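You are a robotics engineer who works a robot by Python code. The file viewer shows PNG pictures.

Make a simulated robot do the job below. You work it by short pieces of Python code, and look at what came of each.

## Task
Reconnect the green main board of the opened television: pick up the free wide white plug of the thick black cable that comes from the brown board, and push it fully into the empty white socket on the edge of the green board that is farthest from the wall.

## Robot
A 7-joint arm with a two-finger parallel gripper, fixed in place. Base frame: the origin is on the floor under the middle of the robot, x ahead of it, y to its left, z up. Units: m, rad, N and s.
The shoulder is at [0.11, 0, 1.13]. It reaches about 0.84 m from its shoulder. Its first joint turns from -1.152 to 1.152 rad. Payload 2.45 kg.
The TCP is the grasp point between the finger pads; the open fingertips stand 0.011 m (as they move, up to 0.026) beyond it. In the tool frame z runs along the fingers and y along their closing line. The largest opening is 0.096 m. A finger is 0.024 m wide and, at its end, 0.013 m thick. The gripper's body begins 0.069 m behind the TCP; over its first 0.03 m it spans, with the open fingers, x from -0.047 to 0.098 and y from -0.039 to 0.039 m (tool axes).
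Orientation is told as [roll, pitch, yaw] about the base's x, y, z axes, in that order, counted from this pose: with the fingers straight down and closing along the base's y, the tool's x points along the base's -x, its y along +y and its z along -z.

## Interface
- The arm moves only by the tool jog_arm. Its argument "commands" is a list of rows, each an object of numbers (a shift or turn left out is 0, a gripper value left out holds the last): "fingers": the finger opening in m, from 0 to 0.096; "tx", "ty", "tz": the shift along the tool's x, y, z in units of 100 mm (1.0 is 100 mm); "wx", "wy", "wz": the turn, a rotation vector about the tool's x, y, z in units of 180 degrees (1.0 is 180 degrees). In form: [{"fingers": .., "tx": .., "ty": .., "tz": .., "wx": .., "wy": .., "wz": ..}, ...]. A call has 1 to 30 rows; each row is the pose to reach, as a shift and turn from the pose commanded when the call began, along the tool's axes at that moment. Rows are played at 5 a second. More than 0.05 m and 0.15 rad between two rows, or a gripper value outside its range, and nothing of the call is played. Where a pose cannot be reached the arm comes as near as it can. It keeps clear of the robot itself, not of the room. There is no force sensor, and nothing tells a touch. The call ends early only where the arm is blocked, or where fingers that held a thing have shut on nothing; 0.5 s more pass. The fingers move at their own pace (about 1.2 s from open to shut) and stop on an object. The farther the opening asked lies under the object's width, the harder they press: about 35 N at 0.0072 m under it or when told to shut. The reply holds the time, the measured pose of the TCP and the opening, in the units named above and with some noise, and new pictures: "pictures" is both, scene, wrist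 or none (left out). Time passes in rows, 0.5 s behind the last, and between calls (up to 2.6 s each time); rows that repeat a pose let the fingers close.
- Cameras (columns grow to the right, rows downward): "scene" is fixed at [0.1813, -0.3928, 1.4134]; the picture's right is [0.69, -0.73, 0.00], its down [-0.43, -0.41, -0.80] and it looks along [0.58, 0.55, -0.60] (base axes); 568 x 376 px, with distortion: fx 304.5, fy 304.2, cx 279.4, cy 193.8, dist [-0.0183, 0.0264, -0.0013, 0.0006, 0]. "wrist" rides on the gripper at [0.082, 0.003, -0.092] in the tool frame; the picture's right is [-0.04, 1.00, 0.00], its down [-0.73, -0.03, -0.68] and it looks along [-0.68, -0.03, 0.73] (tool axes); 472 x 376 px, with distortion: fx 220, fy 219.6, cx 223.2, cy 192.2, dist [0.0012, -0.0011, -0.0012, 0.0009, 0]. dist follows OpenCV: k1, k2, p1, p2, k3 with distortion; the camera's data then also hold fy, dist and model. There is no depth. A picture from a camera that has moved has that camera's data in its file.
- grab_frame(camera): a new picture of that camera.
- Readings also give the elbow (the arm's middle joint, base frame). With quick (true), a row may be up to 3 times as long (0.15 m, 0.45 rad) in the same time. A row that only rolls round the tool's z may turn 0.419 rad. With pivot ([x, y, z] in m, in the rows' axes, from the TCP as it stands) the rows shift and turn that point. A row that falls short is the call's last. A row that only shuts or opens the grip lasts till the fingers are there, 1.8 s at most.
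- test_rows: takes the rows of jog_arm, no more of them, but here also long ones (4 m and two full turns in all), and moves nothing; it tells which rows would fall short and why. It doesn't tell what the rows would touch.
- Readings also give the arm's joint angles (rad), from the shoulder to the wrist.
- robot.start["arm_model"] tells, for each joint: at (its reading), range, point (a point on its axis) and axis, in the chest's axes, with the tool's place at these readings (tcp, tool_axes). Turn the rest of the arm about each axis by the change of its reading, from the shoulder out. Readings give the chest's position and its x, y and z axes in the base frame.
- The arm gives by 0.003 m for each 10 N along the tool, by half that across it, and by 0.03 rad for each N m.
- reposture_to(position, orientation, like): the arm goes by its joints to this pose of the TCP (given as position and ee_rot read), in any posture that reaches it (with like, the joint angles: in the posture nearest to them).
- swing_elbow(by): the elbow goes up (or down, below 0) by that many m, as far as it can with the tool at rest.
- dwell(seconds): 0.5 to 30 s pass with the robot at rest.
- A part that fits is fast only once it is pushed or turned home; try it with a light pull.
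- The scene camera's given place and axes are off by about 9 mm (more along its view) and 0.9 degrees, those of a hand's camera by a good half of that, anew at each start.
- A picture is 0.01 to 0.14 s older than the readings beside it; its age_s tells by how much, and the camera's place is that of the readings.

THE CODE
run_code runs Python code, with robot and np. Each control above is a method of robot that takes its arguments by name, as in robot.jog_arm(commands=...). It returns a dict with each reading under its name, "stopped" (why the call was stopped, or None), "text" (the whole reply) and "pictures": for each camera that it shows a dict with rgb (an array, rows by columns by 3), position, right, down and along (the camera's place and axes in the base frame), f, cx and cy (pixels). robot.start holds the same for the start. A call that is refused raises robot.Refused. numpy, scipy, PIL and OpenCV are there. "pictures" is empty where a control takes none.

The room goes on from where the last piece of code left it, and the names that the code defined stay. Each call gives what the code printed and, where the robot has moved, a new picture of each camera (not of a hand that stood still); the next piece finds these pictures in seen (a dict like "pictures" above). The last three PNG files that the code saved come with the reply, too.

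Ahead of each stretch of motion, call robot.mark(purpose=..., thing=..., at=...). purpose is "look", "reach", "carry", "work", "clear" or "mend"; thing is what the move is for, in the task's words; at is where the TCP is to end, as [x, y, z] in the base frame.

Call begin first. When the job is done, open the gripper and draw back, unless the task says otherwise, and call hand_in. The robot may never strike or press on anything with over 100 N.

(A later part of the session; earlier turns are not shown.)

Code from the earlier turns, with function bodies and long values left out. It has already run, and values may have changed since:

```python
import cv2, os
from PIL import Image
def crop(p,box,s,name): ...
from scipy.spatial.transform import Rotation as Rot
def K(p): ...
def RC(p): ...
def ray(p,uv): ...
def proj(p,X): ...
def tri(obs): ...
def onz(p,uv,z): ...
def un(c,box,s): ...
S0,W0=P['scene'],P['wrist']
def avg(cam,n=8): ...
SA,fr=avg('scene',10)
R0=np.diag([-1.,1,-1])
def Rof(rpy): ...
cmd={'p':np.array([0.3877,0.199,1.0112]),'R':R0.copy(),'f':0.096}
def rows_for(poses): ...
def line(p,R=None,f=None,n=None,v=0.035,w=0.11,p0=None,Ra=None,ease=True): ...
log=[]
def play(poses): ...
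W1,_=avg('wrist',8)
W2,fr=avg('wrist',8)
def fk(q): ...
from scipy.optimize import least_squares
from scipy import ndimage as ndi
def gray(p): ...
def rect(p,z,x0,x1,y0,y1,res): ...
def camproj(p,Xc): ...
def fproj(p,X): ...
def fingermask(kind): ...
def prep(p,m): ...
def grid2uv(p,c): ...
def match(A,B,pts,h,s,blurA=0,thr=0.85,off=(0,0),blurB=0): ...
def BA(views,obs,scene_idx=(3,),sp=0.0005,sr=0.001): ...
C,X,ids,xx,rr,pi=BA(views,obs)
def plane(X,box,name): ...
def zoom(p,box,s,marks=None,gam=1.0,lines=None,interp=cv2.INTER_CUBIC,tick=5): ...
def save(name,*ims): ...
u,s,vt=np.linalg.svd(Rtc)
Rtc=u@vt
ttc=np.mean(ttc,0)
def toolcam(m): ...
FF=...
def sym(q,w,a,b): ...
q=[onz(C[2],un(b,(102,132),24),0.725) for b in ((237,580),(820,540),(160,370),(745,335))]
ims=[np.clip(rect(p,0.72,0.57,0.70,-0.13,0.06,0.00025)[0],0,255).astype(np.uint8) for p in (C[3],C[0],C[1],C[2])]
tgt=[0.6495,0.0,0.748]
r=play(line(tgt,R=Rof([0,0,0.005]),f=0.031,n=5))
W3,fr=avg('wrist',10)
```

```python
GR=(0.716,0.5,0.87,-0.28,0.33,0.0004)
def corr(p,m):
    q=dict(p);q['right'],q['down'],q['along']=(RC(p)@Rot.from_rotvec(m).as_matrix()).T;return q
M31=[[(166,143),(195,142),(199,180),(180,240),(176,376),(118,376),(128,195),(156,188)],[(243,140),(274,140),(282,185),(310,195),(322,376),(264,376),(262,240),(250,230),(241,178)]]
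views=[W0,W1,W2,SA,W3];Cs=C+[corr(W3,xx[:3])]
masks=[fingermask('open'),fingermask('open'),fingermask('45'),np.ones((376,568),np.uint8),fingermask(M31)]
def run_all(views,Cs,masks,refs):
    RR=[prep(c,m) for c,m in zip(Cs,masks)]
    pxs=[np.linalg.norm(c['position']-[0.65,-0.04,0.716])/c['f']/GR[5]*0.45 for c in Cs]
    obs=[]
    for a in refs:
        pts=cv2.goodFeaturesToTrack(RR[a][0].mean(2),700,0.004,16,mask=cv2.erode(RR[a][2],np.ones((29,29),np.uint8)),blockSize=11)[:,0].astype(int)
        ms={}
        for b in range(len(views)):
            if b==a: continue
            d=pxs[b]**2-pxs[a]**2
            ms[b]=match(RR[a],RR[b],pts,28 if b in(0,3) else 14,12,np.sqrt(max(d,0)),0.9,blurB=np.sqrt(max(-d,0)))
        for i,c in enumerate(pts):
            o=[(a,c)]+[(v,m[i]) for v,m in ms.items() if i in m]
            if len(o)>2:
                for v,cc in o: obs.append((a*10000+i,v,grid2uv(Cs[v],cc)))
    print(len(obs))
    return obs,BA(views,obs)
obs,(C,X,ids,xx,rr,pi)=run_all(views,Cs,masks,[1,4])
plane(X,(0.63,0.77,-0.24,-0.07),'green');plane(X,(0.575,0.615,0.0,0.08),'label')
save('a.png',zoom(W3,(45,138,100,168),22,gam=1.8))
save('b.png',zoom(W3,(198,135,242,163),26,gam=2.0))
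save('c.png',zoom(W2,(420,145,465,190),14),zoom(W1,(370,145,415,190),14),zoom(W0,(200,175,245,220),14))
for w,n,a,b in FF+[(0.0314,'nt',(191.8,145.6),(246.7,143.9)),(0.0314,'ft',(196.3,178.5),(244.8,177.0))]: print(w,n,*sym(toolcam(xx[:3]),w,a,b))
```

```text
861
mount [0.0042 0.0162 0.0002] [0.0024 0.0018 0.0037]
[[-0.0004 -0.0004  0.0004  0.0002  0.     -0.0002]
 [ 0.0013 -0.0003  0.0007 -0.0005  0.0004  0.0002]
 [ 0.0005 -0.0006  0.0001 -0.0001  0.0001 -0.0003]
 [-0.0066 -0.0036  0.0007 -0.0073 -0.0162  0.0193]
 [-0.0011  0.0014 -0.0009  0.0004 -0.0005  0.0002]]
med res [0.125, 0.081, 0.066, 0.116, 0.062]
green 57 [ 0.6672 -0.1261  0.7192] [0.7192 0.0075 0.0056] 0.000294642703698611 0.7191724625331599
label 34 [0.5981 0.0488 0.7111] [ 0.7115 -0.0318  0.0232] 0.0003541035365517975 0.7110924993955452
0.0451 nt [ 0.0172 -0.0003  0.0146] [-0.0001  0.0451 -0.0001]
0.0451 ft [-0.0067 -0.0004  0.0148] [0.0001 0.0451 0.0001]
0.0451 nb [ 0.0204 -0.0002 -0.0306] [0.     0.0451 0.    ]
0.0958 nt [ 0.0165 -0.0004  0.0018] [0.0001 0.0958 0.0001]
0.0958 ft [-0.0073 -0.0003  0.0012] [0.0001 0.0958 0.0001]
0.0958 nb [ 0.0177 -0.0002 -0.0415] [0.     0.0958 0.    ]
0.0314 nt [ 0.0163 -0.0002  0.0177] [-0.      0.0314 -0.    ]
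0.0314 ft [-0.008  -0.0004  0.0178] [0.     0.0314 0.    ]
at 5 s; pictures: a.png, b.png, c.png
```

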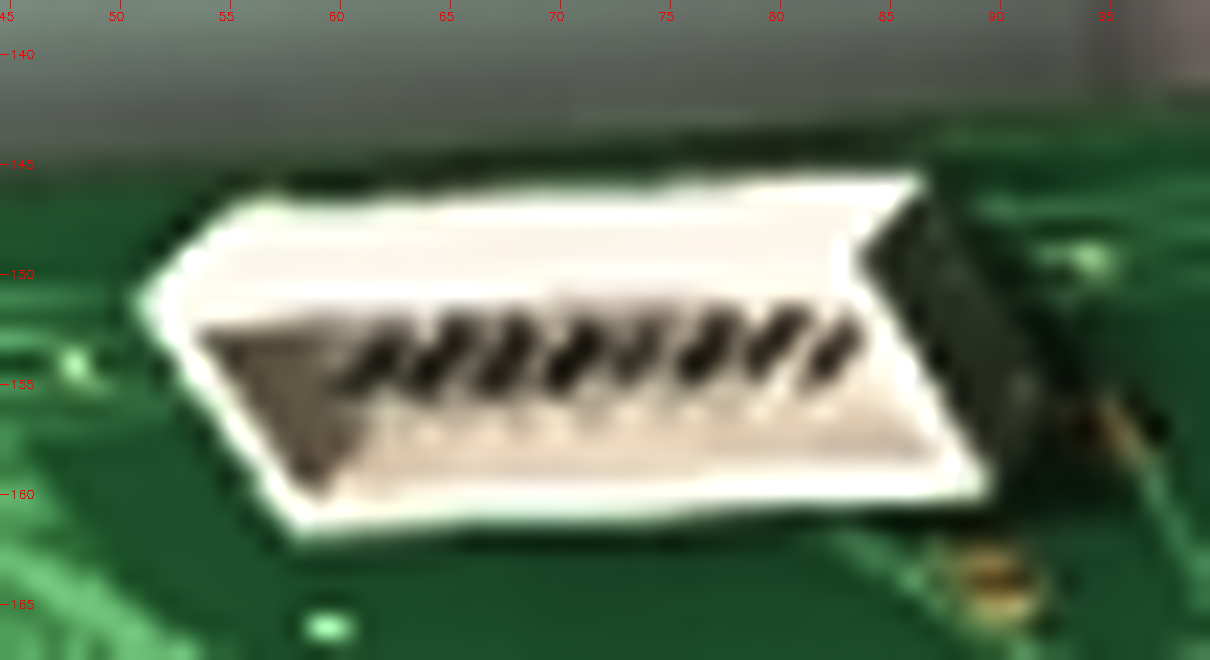

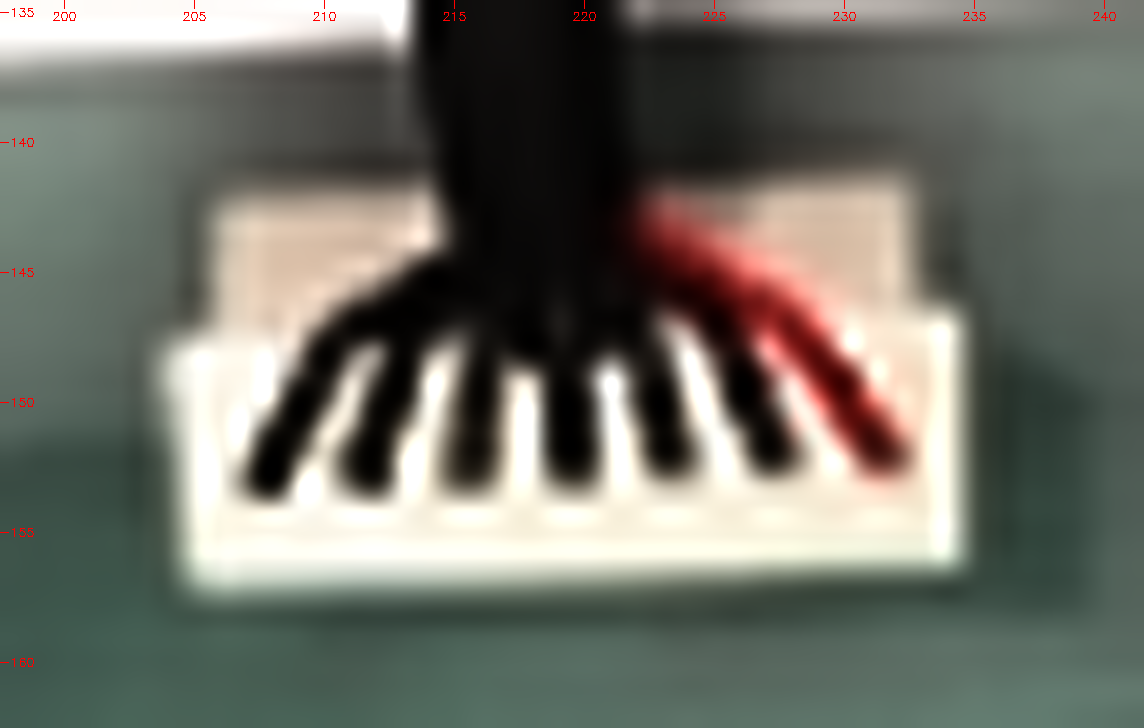

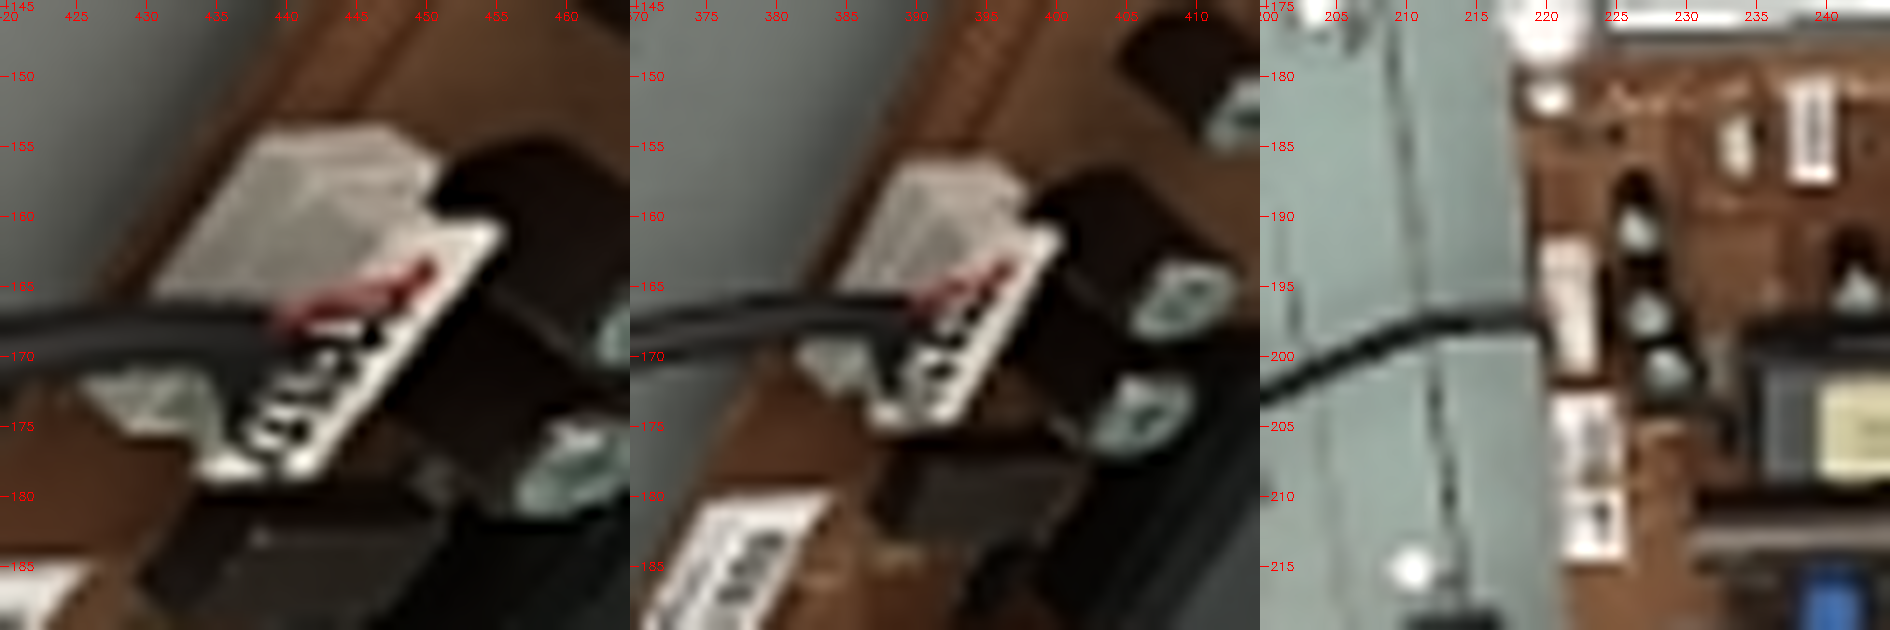

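```python
print('brown')
for n,a,b in (('sb NL',(437.5,154),(388.7,156.2)),('sb NR',(447.3,153.5),(395.3,156)),('st NR',(451,156),(398,158)),('pt NR',(455.3,161),(400.5,161.5)),('pt FR',(442.3,178.5),(393,174.5)),('pt FL',(433.5,178.7),(386.5,175)),('sb FL',(425.3,171.8),(381.5,169.3))):
    print(n,*tri([(C[2],a),(C[1],b)]),[onz(C[2],a,z)[:2] for z in (0.72,0.7245,0.730)])
print('sock')
for n,a,b,c in (('FL',(262,545),(237,580),(57.8,162.2)),('FR',(697,525),(820,540),(89.9,160.3)),('NL',(218,385),(160,370),(50.7,151.0)),('NR',(648,365),(745,335),(83.6,149.2)),('bNL',(255,340),(200,310),(55.2,146.9)),('bNR',(670,320),(778,268),(87.0,145.4))):
    print(n,*tri([(C[1],un(a,(135,135),24)),(C[2],un(b,(102,132),24)),(C[4],c)]),[onz(C[4],c,z)[:2] for z in (0.7192,0.7235,0.7245)])
print('inner',[onz(C[4],c,0.724) for c in ((53.3,152.3),(58.7,160.6),(87.5,158.7))])
print('plug')
for n,c in (('FL',(204.6,157.6)),('FR',(234.5,156.6)),('NL',(203.8,147.6)),('NR',(234.5,146.5)),('bNL',(205.6,142.0)),('bNR',(232.7,141.2)),('w1',(207.9,152.7)),('w7',(231.5,151.9))):
    print(n,[onz(C[4],c,z)[:2] for z in (0.711,0.7125,0.719,0.720,0.722)])
s=(X[:,0]>0.62)&(X[:,0]<0.70)&(X[:,1]>-0.035)&(X[:,1]<0.13);print(X[s])
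```

```text
brown
sb NL [0.6598 0.1885 0.718 ] [1.0304710407905789e-05, 1.0304710407984194e-05] [array([0.6584, 0.1862]), array([0.6553, 0.181 ]), array([0.6515, 0.1746])]
sb NR [0.6575 0.1935 0.7211] [7.709801685916299e-05, 7.70980168591351e-05] [array([0.6582, 0.1948]), array([0.6551, 0.1894]), array([0.6513, 0.1828])]
st NR [0.6592 0.1965 0.723 ] [0.00015529173757793978, 0.00015529173757780312] [array([0.6611, 0.2   ]), array([0.6579, 0.1945]), array([0.654 , 0.1877])]
pt NR [0.6603 0.1965 0.7289] [1.7880885875074677e-05, 1.788088587517677e-05] [array([0.6669, 0.2079]), array([0.6636, 0.2021]), array([0.6595, 0.195 ])]
pt FR [0.6786 0.1956 0.7306] [9.65830858239844e-05, 9.658308582394189e-05] [array([0.6879, 0.2093]), array([0.684 , 0.2035]), array([0.6792, 0.1964])]
pt FL [0.6795 0.1885 0.7298] [0.00011069385891511077, 0.00011069385891502579] [array([0.6878, 0.2006]), array([0.6839, 0.195 ]), array([0.6791, 0.1882])]
sb FL [0.6785 0.1873 0.7197] [0.00024182423672721058, 0.00024182423672725533] [array([0.6786, 0.1871]), array([0.675 , 0.1819]), array([0.6705, 0.1756])]
sock
FL [ 0.6468 -0.1048  0.7235] [0.00016963077840796562, 0.00016042973053992523, 4.4302545644353516e-05] [array([ 0.6497, -0.1086]), array([ 0.6469, -0.1047]), array([ 0.6462, -0.1038])]
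FR [ 0.6456 -0.0829  0.7243] [9.668503558570288e-05, 7.909125805256695e-05, 3.3519500465316916e-05] [array([ 0.6489, -0.0866]), array([ 0.6461, -0.0835]), array([ 0.6455, -0.0828])]
NL [ 0.6381 -0.1044  0.7235] [0.0004604346961009665, 0.00016942627756915115, 0.0003158918927094876] [array([ 0.641 , -0.1085]), array([ 0.6385, -0.1046]), array([ 0.6379, -0.1037])]
NR [ 0.6375 -0.0836  0.7235] [0.0003184069941806535, 0.00013780683130873181, 0.0002832272068091862] [array([ 0.6404, -0.0869]), array([ 0.6379, -0.0838]), array([ 0.6373, -0.083 ])]
bNL [ 0.6379 -0.1038  0.7196] [0.00039803937870526587, 0.00046278616224890417, 0.0001533673576386084] [array([ 0.6382, -0.104 ]), array([ 0.6357, -0.1003]), array([ 0.6351, -0.0994])]
bNR [ 0.6375 -0.0835  0.7192] [0.0001504435618680118, 7.460740168437383e-05, 0.00021694245448851534] [array([ 0.6378, -0.0835]), array([ 0.6353, -0.0805]), array([ 0.6348, -0.0798])]
inner [array([ 0.6391, -0.1031,  0.724 ]), array([ 0.6453, -0.103 ,  0.724 ]), array([ 0.6445, -0.0841,  0.724 ])]
plug
FL [array([ 0.6549, -0.011 ]), array([ 0.6539, -0.0108]), array([ 0.6496, -0.0101]), array([ 0.6489, -0.01  ]), array([ 0.6476, -0.0098])]
FR [array([0.6548, 0.0102]), array([0.6538, 0.0101]), array([0.6495, 0.0098]), array([0.6489, 0.0097]), array([0.6475, 0.0096])]
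NL [array([ 0.6468, -0.0108]), array([ 0.6459, -0.0107]), array([ 0.642, -0.01 ]), array([ 0.6414, -0.0099]), array([ 0.6402, -0.0097])]
NR [array([0.6467, 0.0102]), array([0.6458, 0.0101]), array([0.6419, 0.0097]), array([0.6413, 0.0097]), array([0.6401, 0.0095])]
bNL [array([ 0.6425, -0.0092]), array([ 0.6417, -0.0091]), array([ 0.638 , -0.0085]), array([ 0.6374, -0.0084]), array([ 0.6363, -0.0082])]
bNR [array([0.6426, 0.0089]), array([0.6417, 0.0088]), array([0.638 , 0.0086]), array([0.6375, 0.0085]), array([0.6363, 0.0084])]
w1 [array([ 0.6509, -0.0083]), array([ 0.65  , -0.0082]), array([ 0.6459, -0.0076]), array([ 0.6453, -0.0076]), array([ 0.644 , -0.0074])]
w7 [array([0.6509, 0.0081]), array([0.6499, 0.008 ]), array([0.6458, 0.0078]), array([0.6452, 0.0077]), array([0.6439, 0.0077])]
[[ 0.6347  0.0035  0.7149]
 [ 0.6418 -0.0035  0.7192]
 [ 0.6328  0.0804  0.7136]
 [ 0.634   0.0731  0.7116]
 [ 0.6329 -0.0049  0.7183]
 [ 0.6971  0.0776  0.7124]
 [ 0.6399  0.0034  0.7166]
 [ 0.6484  0.0083  0.7185]
 [ 0.6907  0.0846  0.7112]
 [ 0.6981  0.0676  0.7122]
 [ 0.6259  0.0794  0.7126]
 [ 0.6912  0.0724  0.7121]
 [ 0.6329 -0.0052  0.7187]
 [ 0.6415 -0.0028  0.7195]
 [ 0.6354  0.0031  0.7147]
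 [ 0.6355  0.074   0.7096]
 [ 0.632   0.0805  0.7141]
 [ 0.6462  0.0077  0.7213]
 [ 0.6404  0.0035  0.7186]
 [ 0.6904  0.0852  0.7111]
 [ 0.6979  0.0853  0.7102]
 [ 0.6331 -0.0307  0.7105]]
at 5 s; pictures: none, as the robot has not moved
```

```python
tgt=[0.649,0.0,0.734]
robot.mark(purpose='reach',thing='free wide white plug',at=tgt)
r=play(line(tgt,f=0.026,n=3))
W4,fr=avg('wrist',10)
print(W4['position'],fk(r['joint angles']))
mount=xx[:3].copy()
TC=toolcam(mount)
# map of good points, for locating later views
good=np.array([np.linalg.norm(rr[pi==i],axis=1).max()<0.35 for i in range(len(ids))])
MAP={v:[(X[ids.index(o[0])],o[2]) for o in obs if o[1]==v and good[ids.index(o[0])]] for v in (1,2,4)}
M20=[[(168,140),(272,138),(282,185),(310,195),(322,376),(118,376),(128,195),(156,188)]]
def locate(W,mask=None,refs=(2,4),verbose=True,sel=None):
    q=corr(W,mount);mask=fingermask(M20) if mask is None else mask
    for it in range(2):
        B=prep(q,mask);PX=[];UV=[]
        for v in refs:
            if v not in PREP: PREP[v]=prep(C[v],masks[v])
            L=[(x,uv) for x,uv in MAP[v] if sel is None or sel(x)]
            g=np.array([onz(C[v],uv,GR[0]) for x,uv in L]);g=np.c_[(g[:,1]-GR[3])/GR[5],(g[:,0]-GR[1])/GR[5]]
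            gi=np.round(g).astype(int)
            m=match(PREP[v],B,gi,14,12,0,0.88,blurB=0.6 if v==2 else 0)
            for i,c in m.items(): PX.append(L[i][0]);UV.append(grid2uv(q,np.array(c)+g[i]-gi[i]))
        PX=np.array(PX);UV=np.array(UV);q0=q
        def mk(x):
            a=dict(q0);a['position']=q0['position']+x[3:];a['right'],a['down'],a['along']=(Rot.from_rotvec(x[:3]).as_matrix()@RC(q0)).T;return a
        f=least_squares(lambda x:(fproj(mk(x),PX)-UV).ravel(),np.zeros(6),loss='soft_l1',f_scale=0.3,x_scale=1e-3)
        f=least_squares(lambda x:(fproj(mk(x),PX)-UV).ravel(),f.x,loss='cauchy',f_scale=0.2,x_scale=1e-3)
        q=mk(f.x)
    Rt=RC(q)@RC(TC).T;pt=q['position']-Rt@ttc
    if verbose: print('n',len(PX),'res',np.median(abs(f.fun)),'tcp',pt,'rpy',Rot.from_matrix(Rt@R0).as_euler('xyz'))
    q['tcp']=pt;q['Rt']=Rt
    return q
PREP={}
Q3=locate(W3);Q4=locate(W4)
save('a.png',zoom(W4,(180,130,260,195),14))
```

```text
time: 6.1
position: [0.6506, 0.0003, 0.7358]
ee_rot: [0.001, 0.001, 0.003]
opening: 0.0265
joint angles: [-0.007, 1.4, -0.014, 1.021, 0.024, 0.721, -0.014]
elbow: [0.4331, 0.0025, 1.1602]
joints allow a turn about the tool's z of: [3.491, -3.491]
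chest position: [0.11, 0.0002, 1.1296]
chest axes: [[1.0, 0.0, 0.0], [0.0, 1.0, 0.0], [0.0, 0.0, 1.0]]
cmd [0.649 0.    0.734] [0.    0.    0.005] stopped None
[0.5678 0.0033 0.8278] (array([0.6496, 0.0004, 0.7356]), array([0.0019, 0.0002, 0.0007]))
n 249 res 0.03483250186391729 tcp [0.6492 0.0005 0.7492] rpy [0.001  0.0012 0.0023]
n 216 res 0.08315739138322442 tcp [0.6492 0.0008 0.7357] rpy [0.0008 0.0008 0.0024]
at 6 s; pictures: scene, wrist, a.png
```

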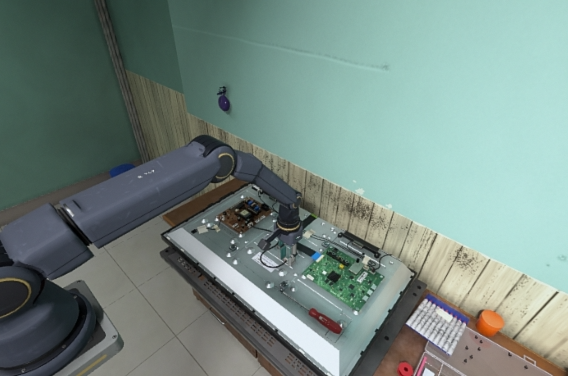

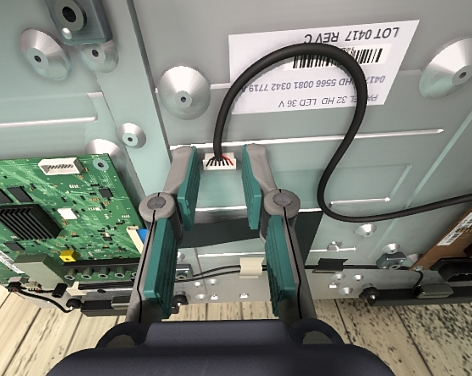

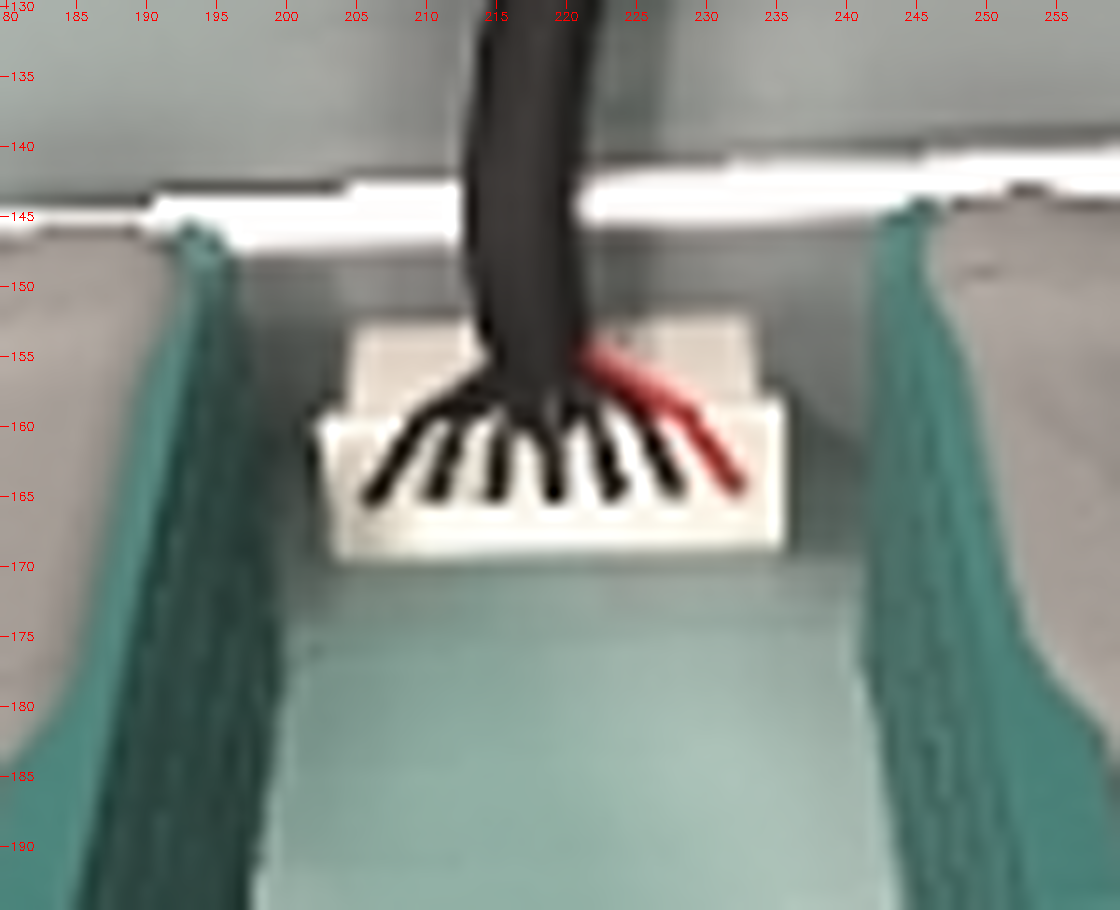

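```python
# plane sweep on the plug's top face
def ncc(a,b): a=a-a.mean();b=b-b.mean();return (a*b).sum()/np.sqrt((a*a).sum()*(b*b).sum())
def sweep(ref,others,box,zs,blur):
    U,V=np.meshgrid(np.arange(box[0],box[2],.25),np.arange(box[1],box[3],.25))
    D=np.array([ray(ref,(u,v))[1] for u,v in zip(U.ravel(),V.ravel())]);o=ref['position']
    for q,bl in zip(others,blur):
        a=ndi.map_coordinates(ndi.gaussian_filter(gray(ref),bl),[V.ravel(),U.ravel()],order=3);sc=[]
        g=ndi.spline_filter(gray(q))
        for z in zs:
            uv=fproj(q,o+D*((z-o[2])/D[:,2])[:,None]);sc.append(ncc(a,ndi.map_coordinates(g,[uv[:,1],uv[:,0]],order=3,prefilter=False)))
        print(round(zs[int(np.argmax(sc))],4),round(max(sc),3))
zs=np.arange(0.705,0.73,0.0002)
print('top');sweep(Q4,[C[4],C[2],C[1]],(202,163,237,172),zs,[0.3,0.6,0.9])
print('bottom');sweep(Q4,[C[4],C[2],C[1]],(202,150,212,156),zs,[0.3,0.6,0.9]);sweep(Q4,[C[4],C[2],C[1]],(227,149,237,155),zs,[0.3,0.6,0.9])
print(sym(TC,0.0265,(195.8,145.5),(242.6,143.9)),sym(TC,0.0265,(199.8,178.2),(241.0,176.8)))
save('a.png',zoom(Q4,(32,150,92,182),20,gam=1.8))
```

```text
top
0.7202 0.909
0.7204 0.836
0.7188 0.785
bottom
0.7088 0.87
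0.7078 0.849
0.7068 0.814
0.708 0.955
0.7074 0.918
0.7098 0.915
(array([ 0.017 , -0.0002,  0.0166]), array([0.    , 0.0265, 0.    ])) (array([-0.0073, -0.0005,  0.0172]), array([0.0001, 0.0265, 0.0001]))
at 6 s; pictures: a.png
```

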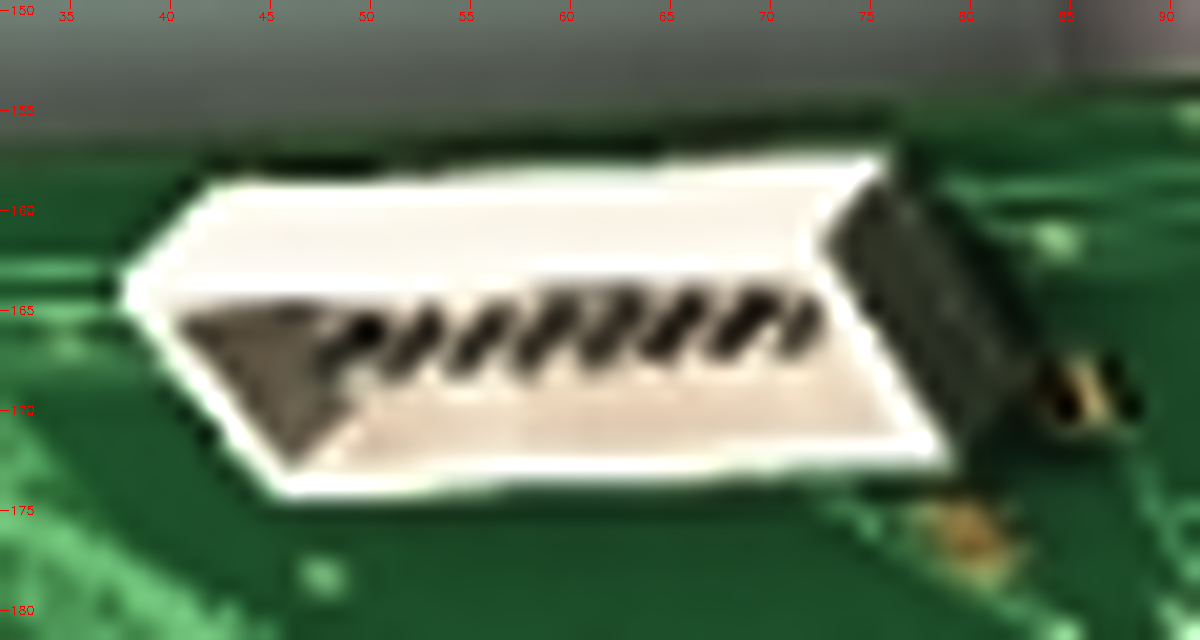

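```python
tgt=[0.6493,-0.0001,0.7317]
robot.mark(purpose='reach',thing='free wide white plug',at=tgt)
r=play([(np.array(tgt),cmd['R'],None),(np.array(tgt),cmd['R'],0.0)])
W5,fr=avg('wrist',10)
print(W5['position'],fk(r['joint angles']))
Q5=locate(W5)
save('a.png',zoom(W5,(180,130,260,195),14))
```

```text
time: 7.2
position: [0.6502, -0.0003, 0.7327]
ee_rot: [0.001, 0.001, 0.003]
opening: 0.0202
joint angles: [-0.005, 1.41, -0.014, 1.009, 0.023, 0.723, -0.016]
elbow: [0.4311, 0.0037, 1.1521]
joints allow a turn about the tool's z of: [3.491, -3.491]
chest position: [0.11, 0.0002, 1.1296]
chest axes: [[1.0, 0.0, 0.0], [0.0, 1.0, 0.0], [0.0, 0.0, 1.0]]
cmd [ 0.6493 -0.0001  0.7317] [0.    0.    0.005] stopped None
[0.5676 0.0043 0.8257] (array([ 0.6503, -0.0008,  0.7328]), array([0.0012, 0.0002, 0.0016]))
n 214 res 0.10305949647263901 tcp [0.6499 0.     0.7328] rpy [0.0007 0.0009 0.0023]
at 7 s; pictures: scene, wrist, a.png
```

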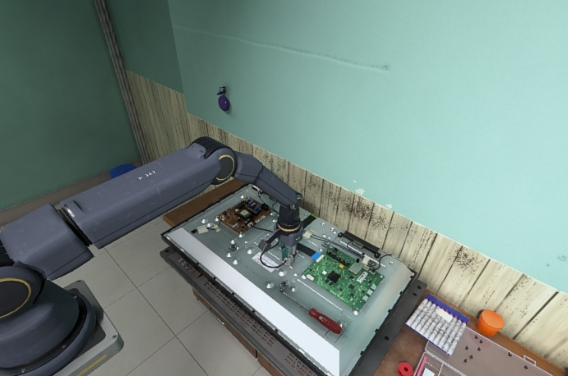

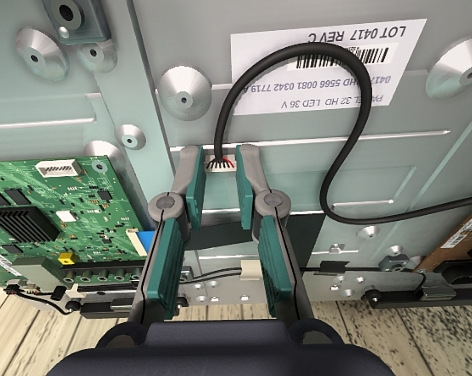

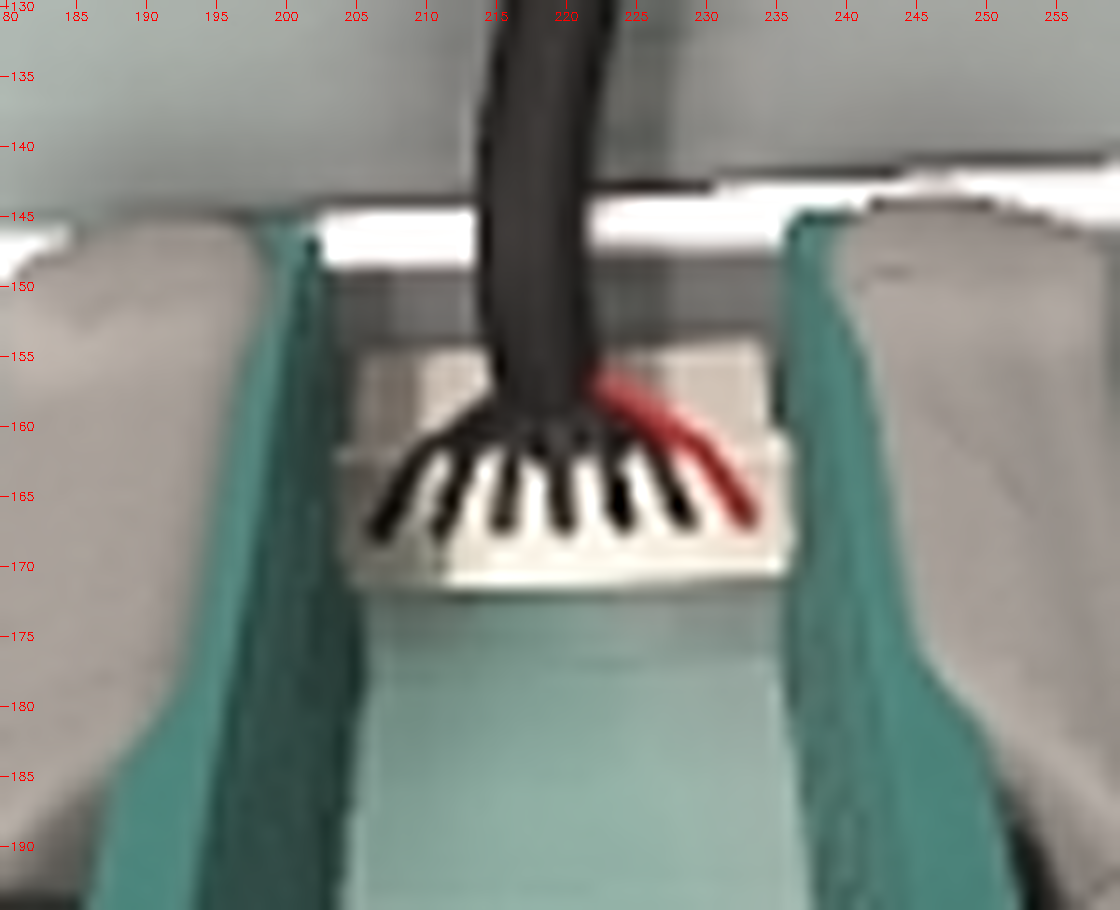

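```python
tgt=np.array([0.6465,-0.094,0.752])
robot.mark(purpose='carry',thing='free wide white plug',at=tgt.tolist())
p0=cmd['p'].copy();c1=p0+[0,0,0.045];c2=tgt+[0,0.005,0.028]
poses=[];n=13
for i in range(1,n+1):
    s=i/n;s=0.4*s+0.6*(3*s*s-2*s**3)
    poses.append(((1-s)**3*p0+3*s*(1-s)**2*c1+3*s*s*(1-s)*c2+s**3*tgt,Rof([0,0,0.005+0.029*s]),None))
r=play(poses)
W6,fr=avg('wrist',10)
print(W6['position'],fk(r['joint angles']))
Q6=locate(W6)
save('a.png',zoom(W6,(180,125,260,190),14))
```

```text
time: 10.1
position: [0.6469, -0.0945, 0.7516]
ee_rot: [-0.002, 0.005, 0.035]
opening: 0.0202
joint angles: [0.173, 1.374, 0.003, 1.014, -0.007, 0.761, -0.204]
elbow: [0.4254, -0.0538, 1.1639]
joints allow a turn about the tool's z of: [3.665, -3.142]
chest position: [0.11, 0.0002, 1.1296]
chest axes: [[1.0, 0.0, 0.0], [0.0, 1.0, 0.0], [0.0, 0.0, 1.0]]
cmd [ 0.6465 -0.094   0.752 ] [0.    0.    0.034] stopped None
[ 0.5657 -0.0935  0.8457] (array([ 0.6458, -0.0933,  0.7512]), array([-0.0005,  0.0076,  0.0368]))
n 41 res 0.1299553817240593 tcp [ 0.6462 -0.0927  0.7521] rpy [-0.0004  0.0086  0.0361]
at 10 s; pictures: scene, wrist, a.png
```

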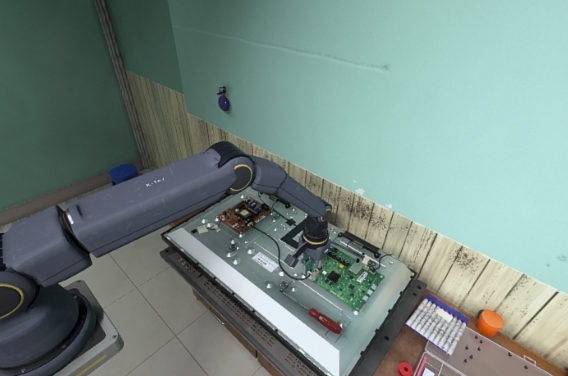

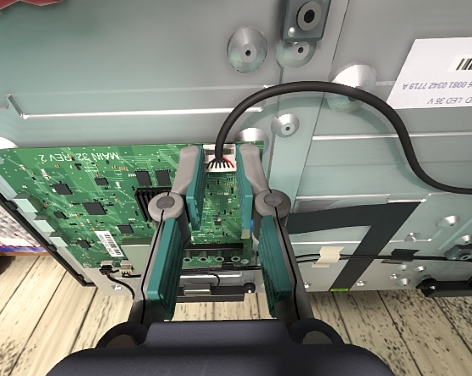

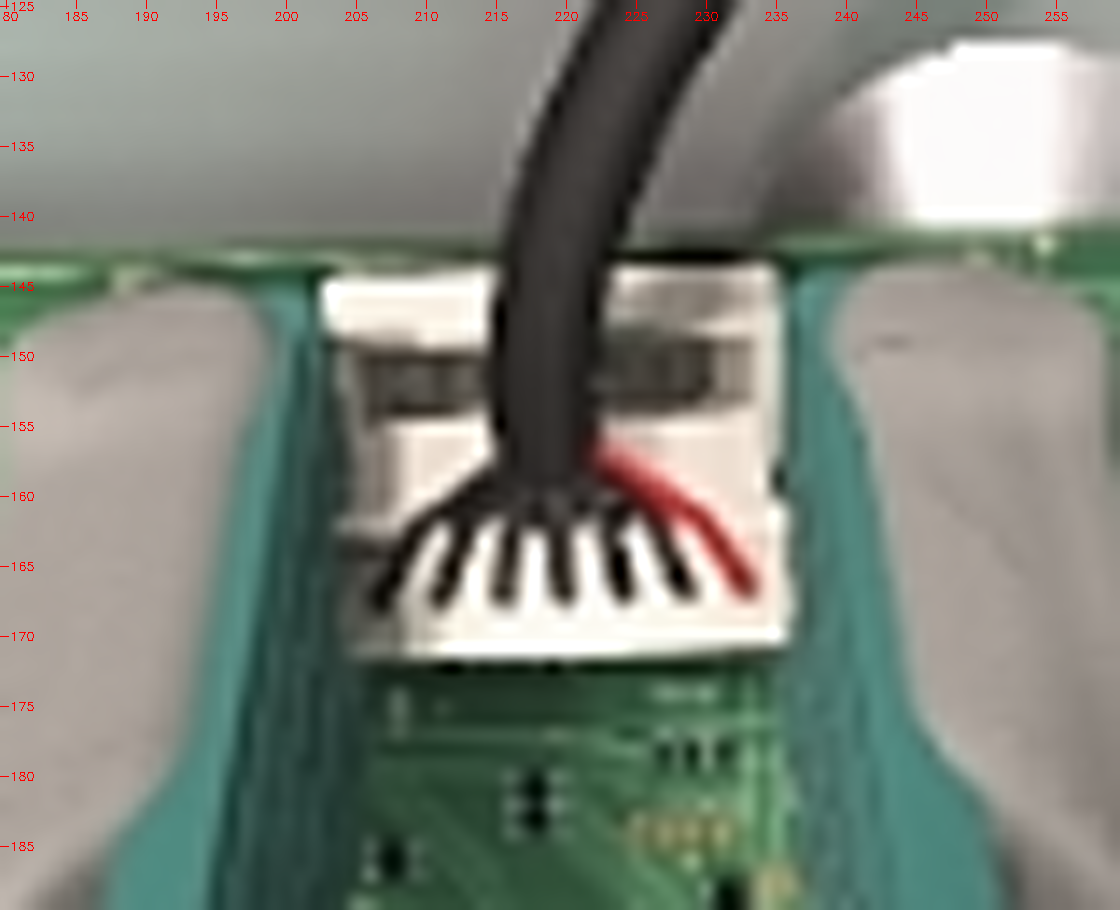

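```python
views=[W0,W1,W2,SA,W3,W4,W5,W6];Cs=C[:5]+[Q4,Q5,Q6]
masks=masks[:5]+[fingermask(M20)]*3
obs,(C,X,ids,xx,rr,pi)=run_all(views,Cs,masks,[1,4,7])
mount=xx[:3].copy();TC=toolcam(mount);PREP={}
good=np.array([np.linalg.norm(rr[pi==i],axis=1).max()<0.45 for i in range(len(ids))]);idx={a:i for i,a in enumerate(ids)}
MAP={v:[(X[idx[o[0]]],o[2]) for o in obs if o[1]==v and good[idx[o[0]]]] for v in (1,2,4,7)}
X7=np.array([x for x,_ in MAP[7]]);print(len(X7))
for Y in (X[good],X7): plane(Y,(0.63,0.77,-0.24,-0.07),'green');plane(Y,(0.575,0.615,0.0,0.08),'label')
s=(X7[:,0]>0.62)&(X7[:,0]<0.70)&(X7[:,1]>-0.035)&(X7[:,1]<0.13);print(X7[s])
def tcp_of(q):
    Rt=RC(q)@RC(TC).T;return q['position']-Rt@ttc,Rt
for q in C[4:]: p,R=tcp_of(q);print(p,Rot.from_matrix(R@R0).as_euler('xyz'))
save('a.png',zoom(W6,(197,138,243,176),24,gam=1.5))
save('b.png',zoom(W5,(197,138,243,176),24,gam=1.5))
np.set_printoptions(linewidth=250)
print(np.arange(200,239));print(gray(W6)[141:174,200:239].astype(int))
```

```text
2005
mount [ 0.0067  0.0179 -0.002 ] [0.0021 0.0015 0.0031]
[[-0.0005 -0.0006  0.      0.      0.0001  0.0001]
 [ 0.0017 -0.0003  0.0004 -0.0005  0.0005  0.    ]
 [ 0.001  -0.0005 -0.0001 -0.0001  0.0004 -0.0006]
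 [-0.0093 -0.002   0.0015 -0.0069 -0.0144  0.0214]
 [-0.0002  0.0013 -0.0011  0.0002 -0.0002 -0.0002]
 [-0.0006 -0.0002  0.0021 -0.0001  0.0001  0.0009]
 [-0.0005  0.0002 -0.0008  0.0007 -0.0016  0.0001]
 [-0.0005  0.0003 -0.0001 -0.0002  0.0008 -0.0004]]
med res [0.108, 0.09, 0.074, 0.129, 0.064, 0.059, 0.071, 0.062]
141
green 206 [ 0.6895 -0.1504  0.7187] [0.7183 0.0006 0.0016] 0.0003040278848658873 0.7183029906673222
label 37 [0.5981 0.0481 0.7102] [ 0.7105 -0.0258  0.0078] 0.0004484395071491232 0.7103158062270208
green 85 [ 0.6894 -0.2011  0.7183] [0.7183 0.005  0.0025] 0.00019927392350316264 0.7182226482211083
label 7 [0.6022 0.0294 0.7103] [ 0.7103  0.0074 -0.0096] 9.368084428307277e-06 0.7102637514111404
[]
[0.6491 0.0008 0.7488] [0.002  0.0012 0.0022]
[0.649  0.0011 0.7354] [0.0019 0.0005 0.0024]
[0.6497 0.0003 0.7324] [0.002  0.0006 0.0023]
[ 0.6464 -0.0925  0.7515] [-0.0002  0.0061  0.0364]
[200 201 202 203 204 205 206 207 208 209 210 211 212 213 214 215 216 217 218 219 220 221 222 223 224 225 226 227 228 229 230 231 232 233 234 235 236 237 238]
[[122 120 118 ...  70  75  78]
 [ 96  95  92 ...  99 103 105]
 [111 106 115 ...  46  60  62]
 ...
 [ 61  68  63 ...  94  95 101]
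 [ 60  65  59 ...  95  97 102]
 [ 59  69  46 ...  97 101  99]]
at 10 s; pictures: a.png, b.png
```

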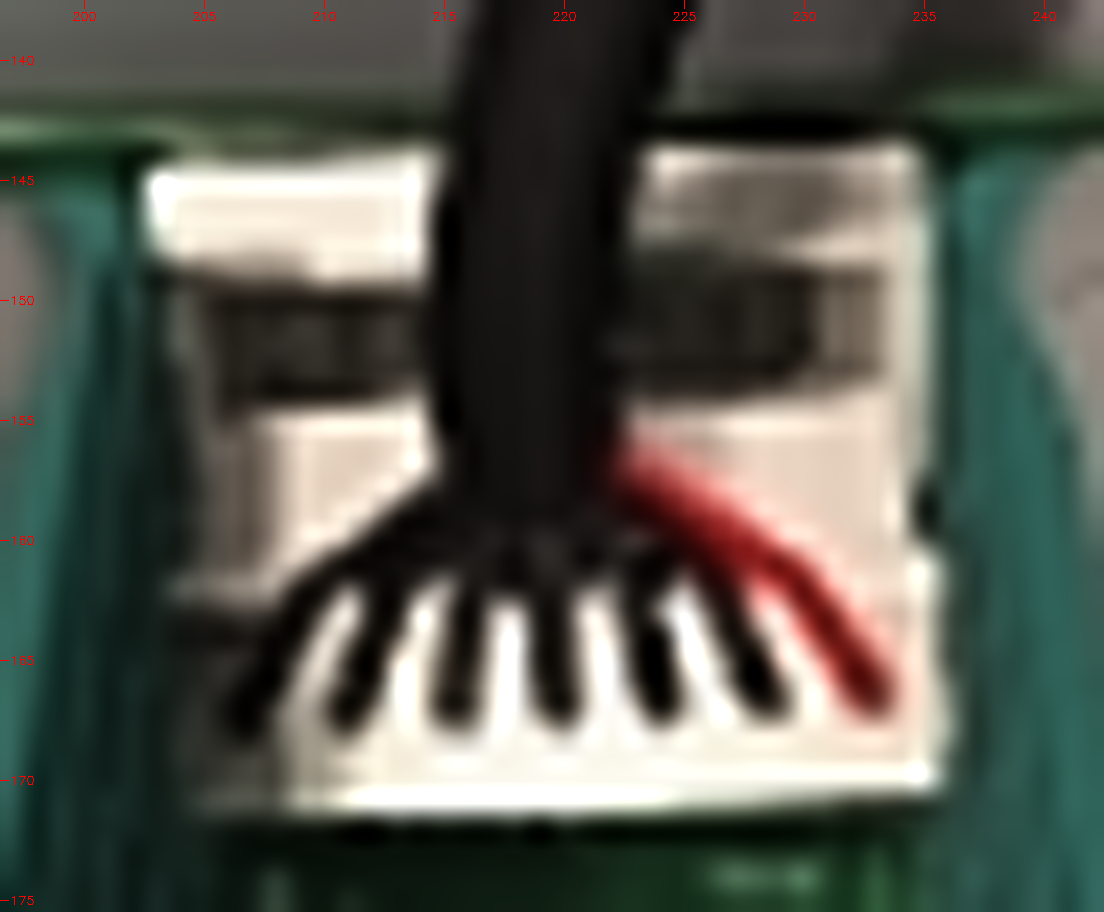

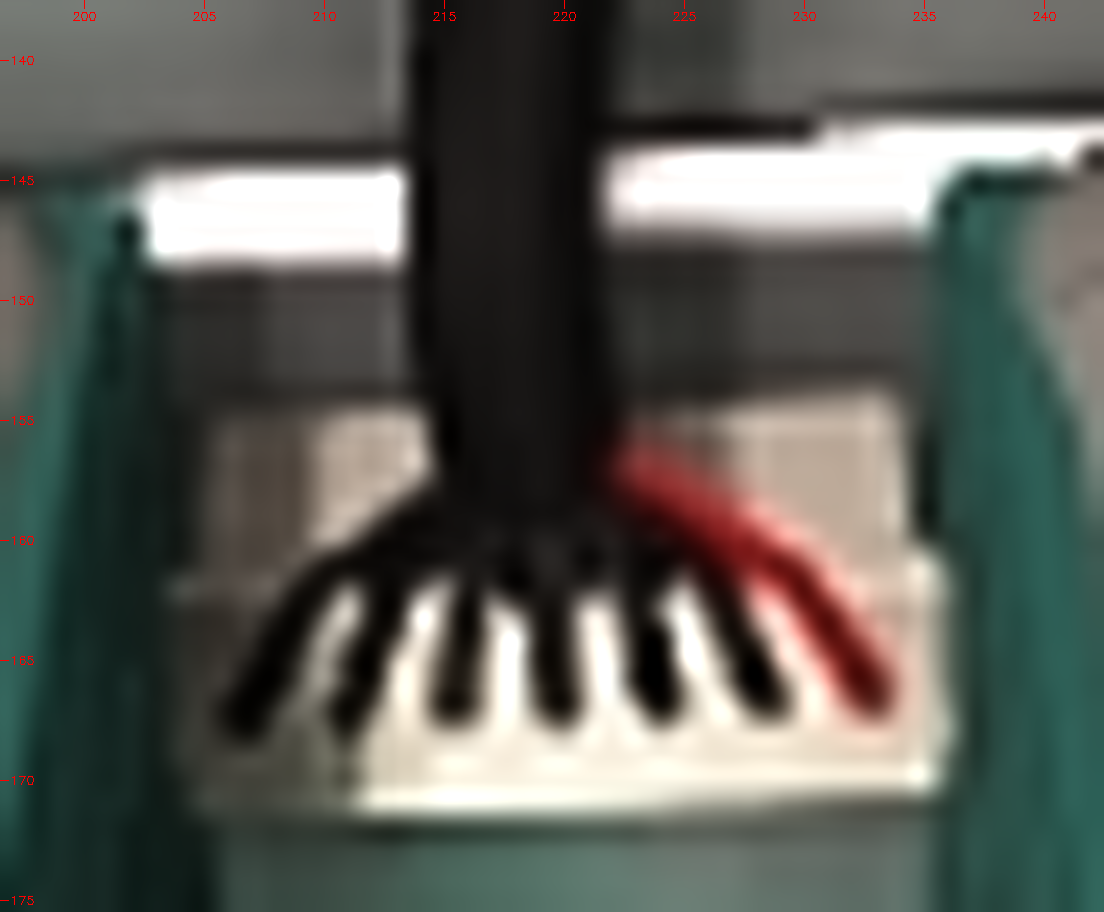

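```python
SO={1:{k:un(v,(135,135),24) for k,v in dict(FL=(262,545),FR=(697,525),NL=(218,385),NR=(648,365),bNL=(255,340),bNR=(670,320)).items()},
2:{k:un(v,(102,132),24) for k,v in dict(FL=(237,580),FR=(820,540),NL=(160,370),NR=(745,335),bNL=(200,310),bNR=(778,268)).items()},
4:dict(FL=(57.8,162.2),FR=(89.9,160.3),NL=(50.7,151.0),NR=(83.6,149.2),bNL=(55.2,146.9),bNR=(87.0,145.4),iNL=(53.3,152.3),iFL=(58.7,160.6)),
5:dict(FL=(45.3,174.8),FR=(79.5,172.8),NL=(37.3,163.8),NR=(72.6,161.7),bNL=(42.0,158.6),bNR=(76.3,157.0),iNL=(40.2,165.2),iFL=(46.0,173.2)),
7:dict(bNR=(234.7,143.2),iNL=(204.6,149.7),iNR=(233.2,148.6))}
def sockpts(a):
    cx,cy,zt,yaw,w,d,h,t=a;R=Rot.from_euler('z',yaw).as_matrix()
    L=dict(FL=(d/2,-w/2,0),FR=(d/2,w/2,0),NL=(-d/2,-w/2,0),NR=(-d/2,w/2,0),bNL=(-d/2,-w/2,-h),bNR=(-d/2,w/2,-h),iNL=(-d/2+t,-w/2+t,0),iNR=(-d/2+t,w/2-t,0),iFL=(d/2-t,-w/2+t,0),iFR=(d/2-t,w/2-t,0))
    return {k:R@np.array(v)+[cx,cy,zt] for k,v in L.items()}
f=least_squares(lambda a:np.concatenate([fproj(C[v],sockpts(a)[k])-uv for v,o in SO.items() for k,uv in o.items()]),[0.642,-0.094,0.723,0.03,0.021,0.008,0.0045,0.001],x_scale=1e-3)
SK=f.x;print(SK*1000,np.std(f.fun));SP=sockpts(SK)
print('inner near',SP['iNL'],SP['iNR'])
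p5,R5=tcp_of(C[6]);p6,R6=tcp_of(C[7])
for zb in (0.7092,0.7102,0.7112):
    b=[R5.T@(onz(C[6],uv,zb)-p5) for uv in ((205.1,154.7),(234.0,153.8))]
    print(zb,b,[R6@x+p6 for x in b])
for zt in (0.718,0.719,0.720,0.721):
    b=[R5.T@(onz(C[6],uv,zt)-p5) for uv in ((219.8,166.9),(220,171.5),(219.8,162.3))]
    print(zt,b)
for w,n,a,b in FF: print(w,n,*sym(TC,w,a,b))
for n,a,b in (('sb NL',(437.5,154),(388.7,156.2)),('st NR',(451,156),(398,158)),('pt NR',(455.3,161),(400.5,161.5)),('pt FR',(442.3,178.5),(393,174.5)),('pt FL',(433.5,178.7),(386.5,175)),('sb FL',(425.3,171.8),(381.5,169.3))):
    print(n,tri([(C[2],a),(C[1],b)])[0])
```

```text
[641.8717 -93.3857 723.1646  30.8985  20.8633   8.1905   4.8722   1.1593] 0.22753112261530506
inner near [ 0.6392 -0.1027  0.7232] [ 0.6387 -0.0842  0.7232]
0.7092 [array([ 0.0067, -0.0092,  0.0232]), array([0.0068, 0.0087, 0.0232])] [array([ 0.6398, -0.102 ,  0.7283]), array([ 0.6391, -0.0841,  0.7283])]
0.7102 [array([ 0.0074, -0.0091,  0.0222]), array([0.0074, 0.0087, 0.0222])] [array([ 0.6392, -0.1019,  0.7293]), array([ 0.6385, -0.0841,  0.7293])]
0.7112 [array([ 0.008 , -0.009 ,  0.0212]), array([0.008 , 0.0086, 0.0212])] [array([ 0.6385, -0.1018,  0.7303]), array([ 0.6379, -0.0842,  0.7303])]
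0.718 [array([ 0.0035, -0.0002,  0.0144]), array([ 0.0001, -0.0002,  0.0144]), array([ 0.0068, -0.0001,  0.0144])]
0.719 [array([ 0.0042, -0.0002,  0.0134]), array([ 0.0008, -0.0002,  0.0134]), array([ 0.0075, -0.0001,  0.0134])]
0.72 [array([ 0.0049, -0.0002,  0.0124]), array([ 0.0016, -0.0002,  0.0124]), array([ 0.0082, -0.    ,  0.0124])]
0.721 [array([ 0.0057, -0.0001,  0.0114]), array([ 0.0023, -0.0001,  0.0114]), array([ 0.0089, -0.    ,  0.0114])]
0.0451 nt [ 0.0174 -0.0001  0.0148] [-0.0001  0.0451 -0.    ]
0.0451 ft [-0.0065 -0.0001  0.0151] [0.0001 0.0451 0.0001]
0.0451 nb [ 0.0206  0.     -0.0305] [0.0001 0.0451 0.0001]
0.0958 nt [ 0.0167 -0.0002  0.002 ] [0.0003 0.0958 0.0002]
0.0958 ft [-0.0071 -0.0001  0.0014] [0.0002 0.0958 0.0002]
0.0958 nb [ 0.0178  0.     -0.0414] [0.0002 0.0958 0.0002]
sb NL [0.6588 0.1892 0.7174]
st NR [0.6582 0.1972 0.7224]
pt NR [0.6594 0.1972 0.7283]
pt FR [0.6777 0.1963 0.73  ]
pt FL [0.6786 0.1893 0.7291]
sb FL [0.6776 0.188  0.7191]
at 10 s; pictures: none, as the robot has not moved
```

```python
PB=np.array([[0.0074,-0.0091,0.0222],[0.0074,0.0087,0.0222]]);PC=np.array([0.0046,-0.0002,0.0222])
def check(name='a.png'):
    W,_=avg('wrist',10)
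    Q=locate(W,refs=(7,))
    print('fk',*fk(log[-1]['joint angles']))
    print('plug bottom centre - socket mouth (mm)',(Q['Rt']@PC+Q['tcp']-SK[:3])*1000)
    save(name,zoom(W,(192,138,248,180),22,gam=1.2,marks=fproj(Q,[SP[k] for k in ('iNL','iNR','bNL','bNR')])))
    return Q
tgt=np.array([0.6467,-0.0944,0.7468])
robot.mark(purpose='carry',thing='free wide white plug',at=tgt.tolist())
r=play(line(tgt,R=Rof([0,0,0.031]),n=2))
Q7=check()
```

```text
time: 11.0
position: [0.6472, -0.0927, 0.745]
ee_rot: [-0.002, 0.005, 0.035]
opening: 0.0202
joint angles: [0.175, 1.393, 0.003, 0.995, -0.007, 0.759, -0.204]
elbow: [0.4264, -0.0539, 1.1598]
joints allow a turn about the tool's z of: [3.665, -3.142]
chest position: [0.11, 0.0002, 1.1296]
chest axes: [[1.0, 0.0, 0.0], [0.0, 1.0, 0.0], [0.0, 0.0, 1.0]]
cmd [ 0.6467 -0.0944  0.7468] [0.    0.    0.031] stopped None
n 125 res 0.065888840039392 tcp [ 0.6467 -0.0931  0.7453] rpy [-0.0002  0.006   0.0361]
fk [ 0.6467 -0.0946  0.7451] [-0.0009  0.0056  0.0347]
plug bottom centre - socket mouth (mm) [ 0.1038 -0.0701 -0.0692]
at 11 s; pictures: scene, wrist, a.png
```

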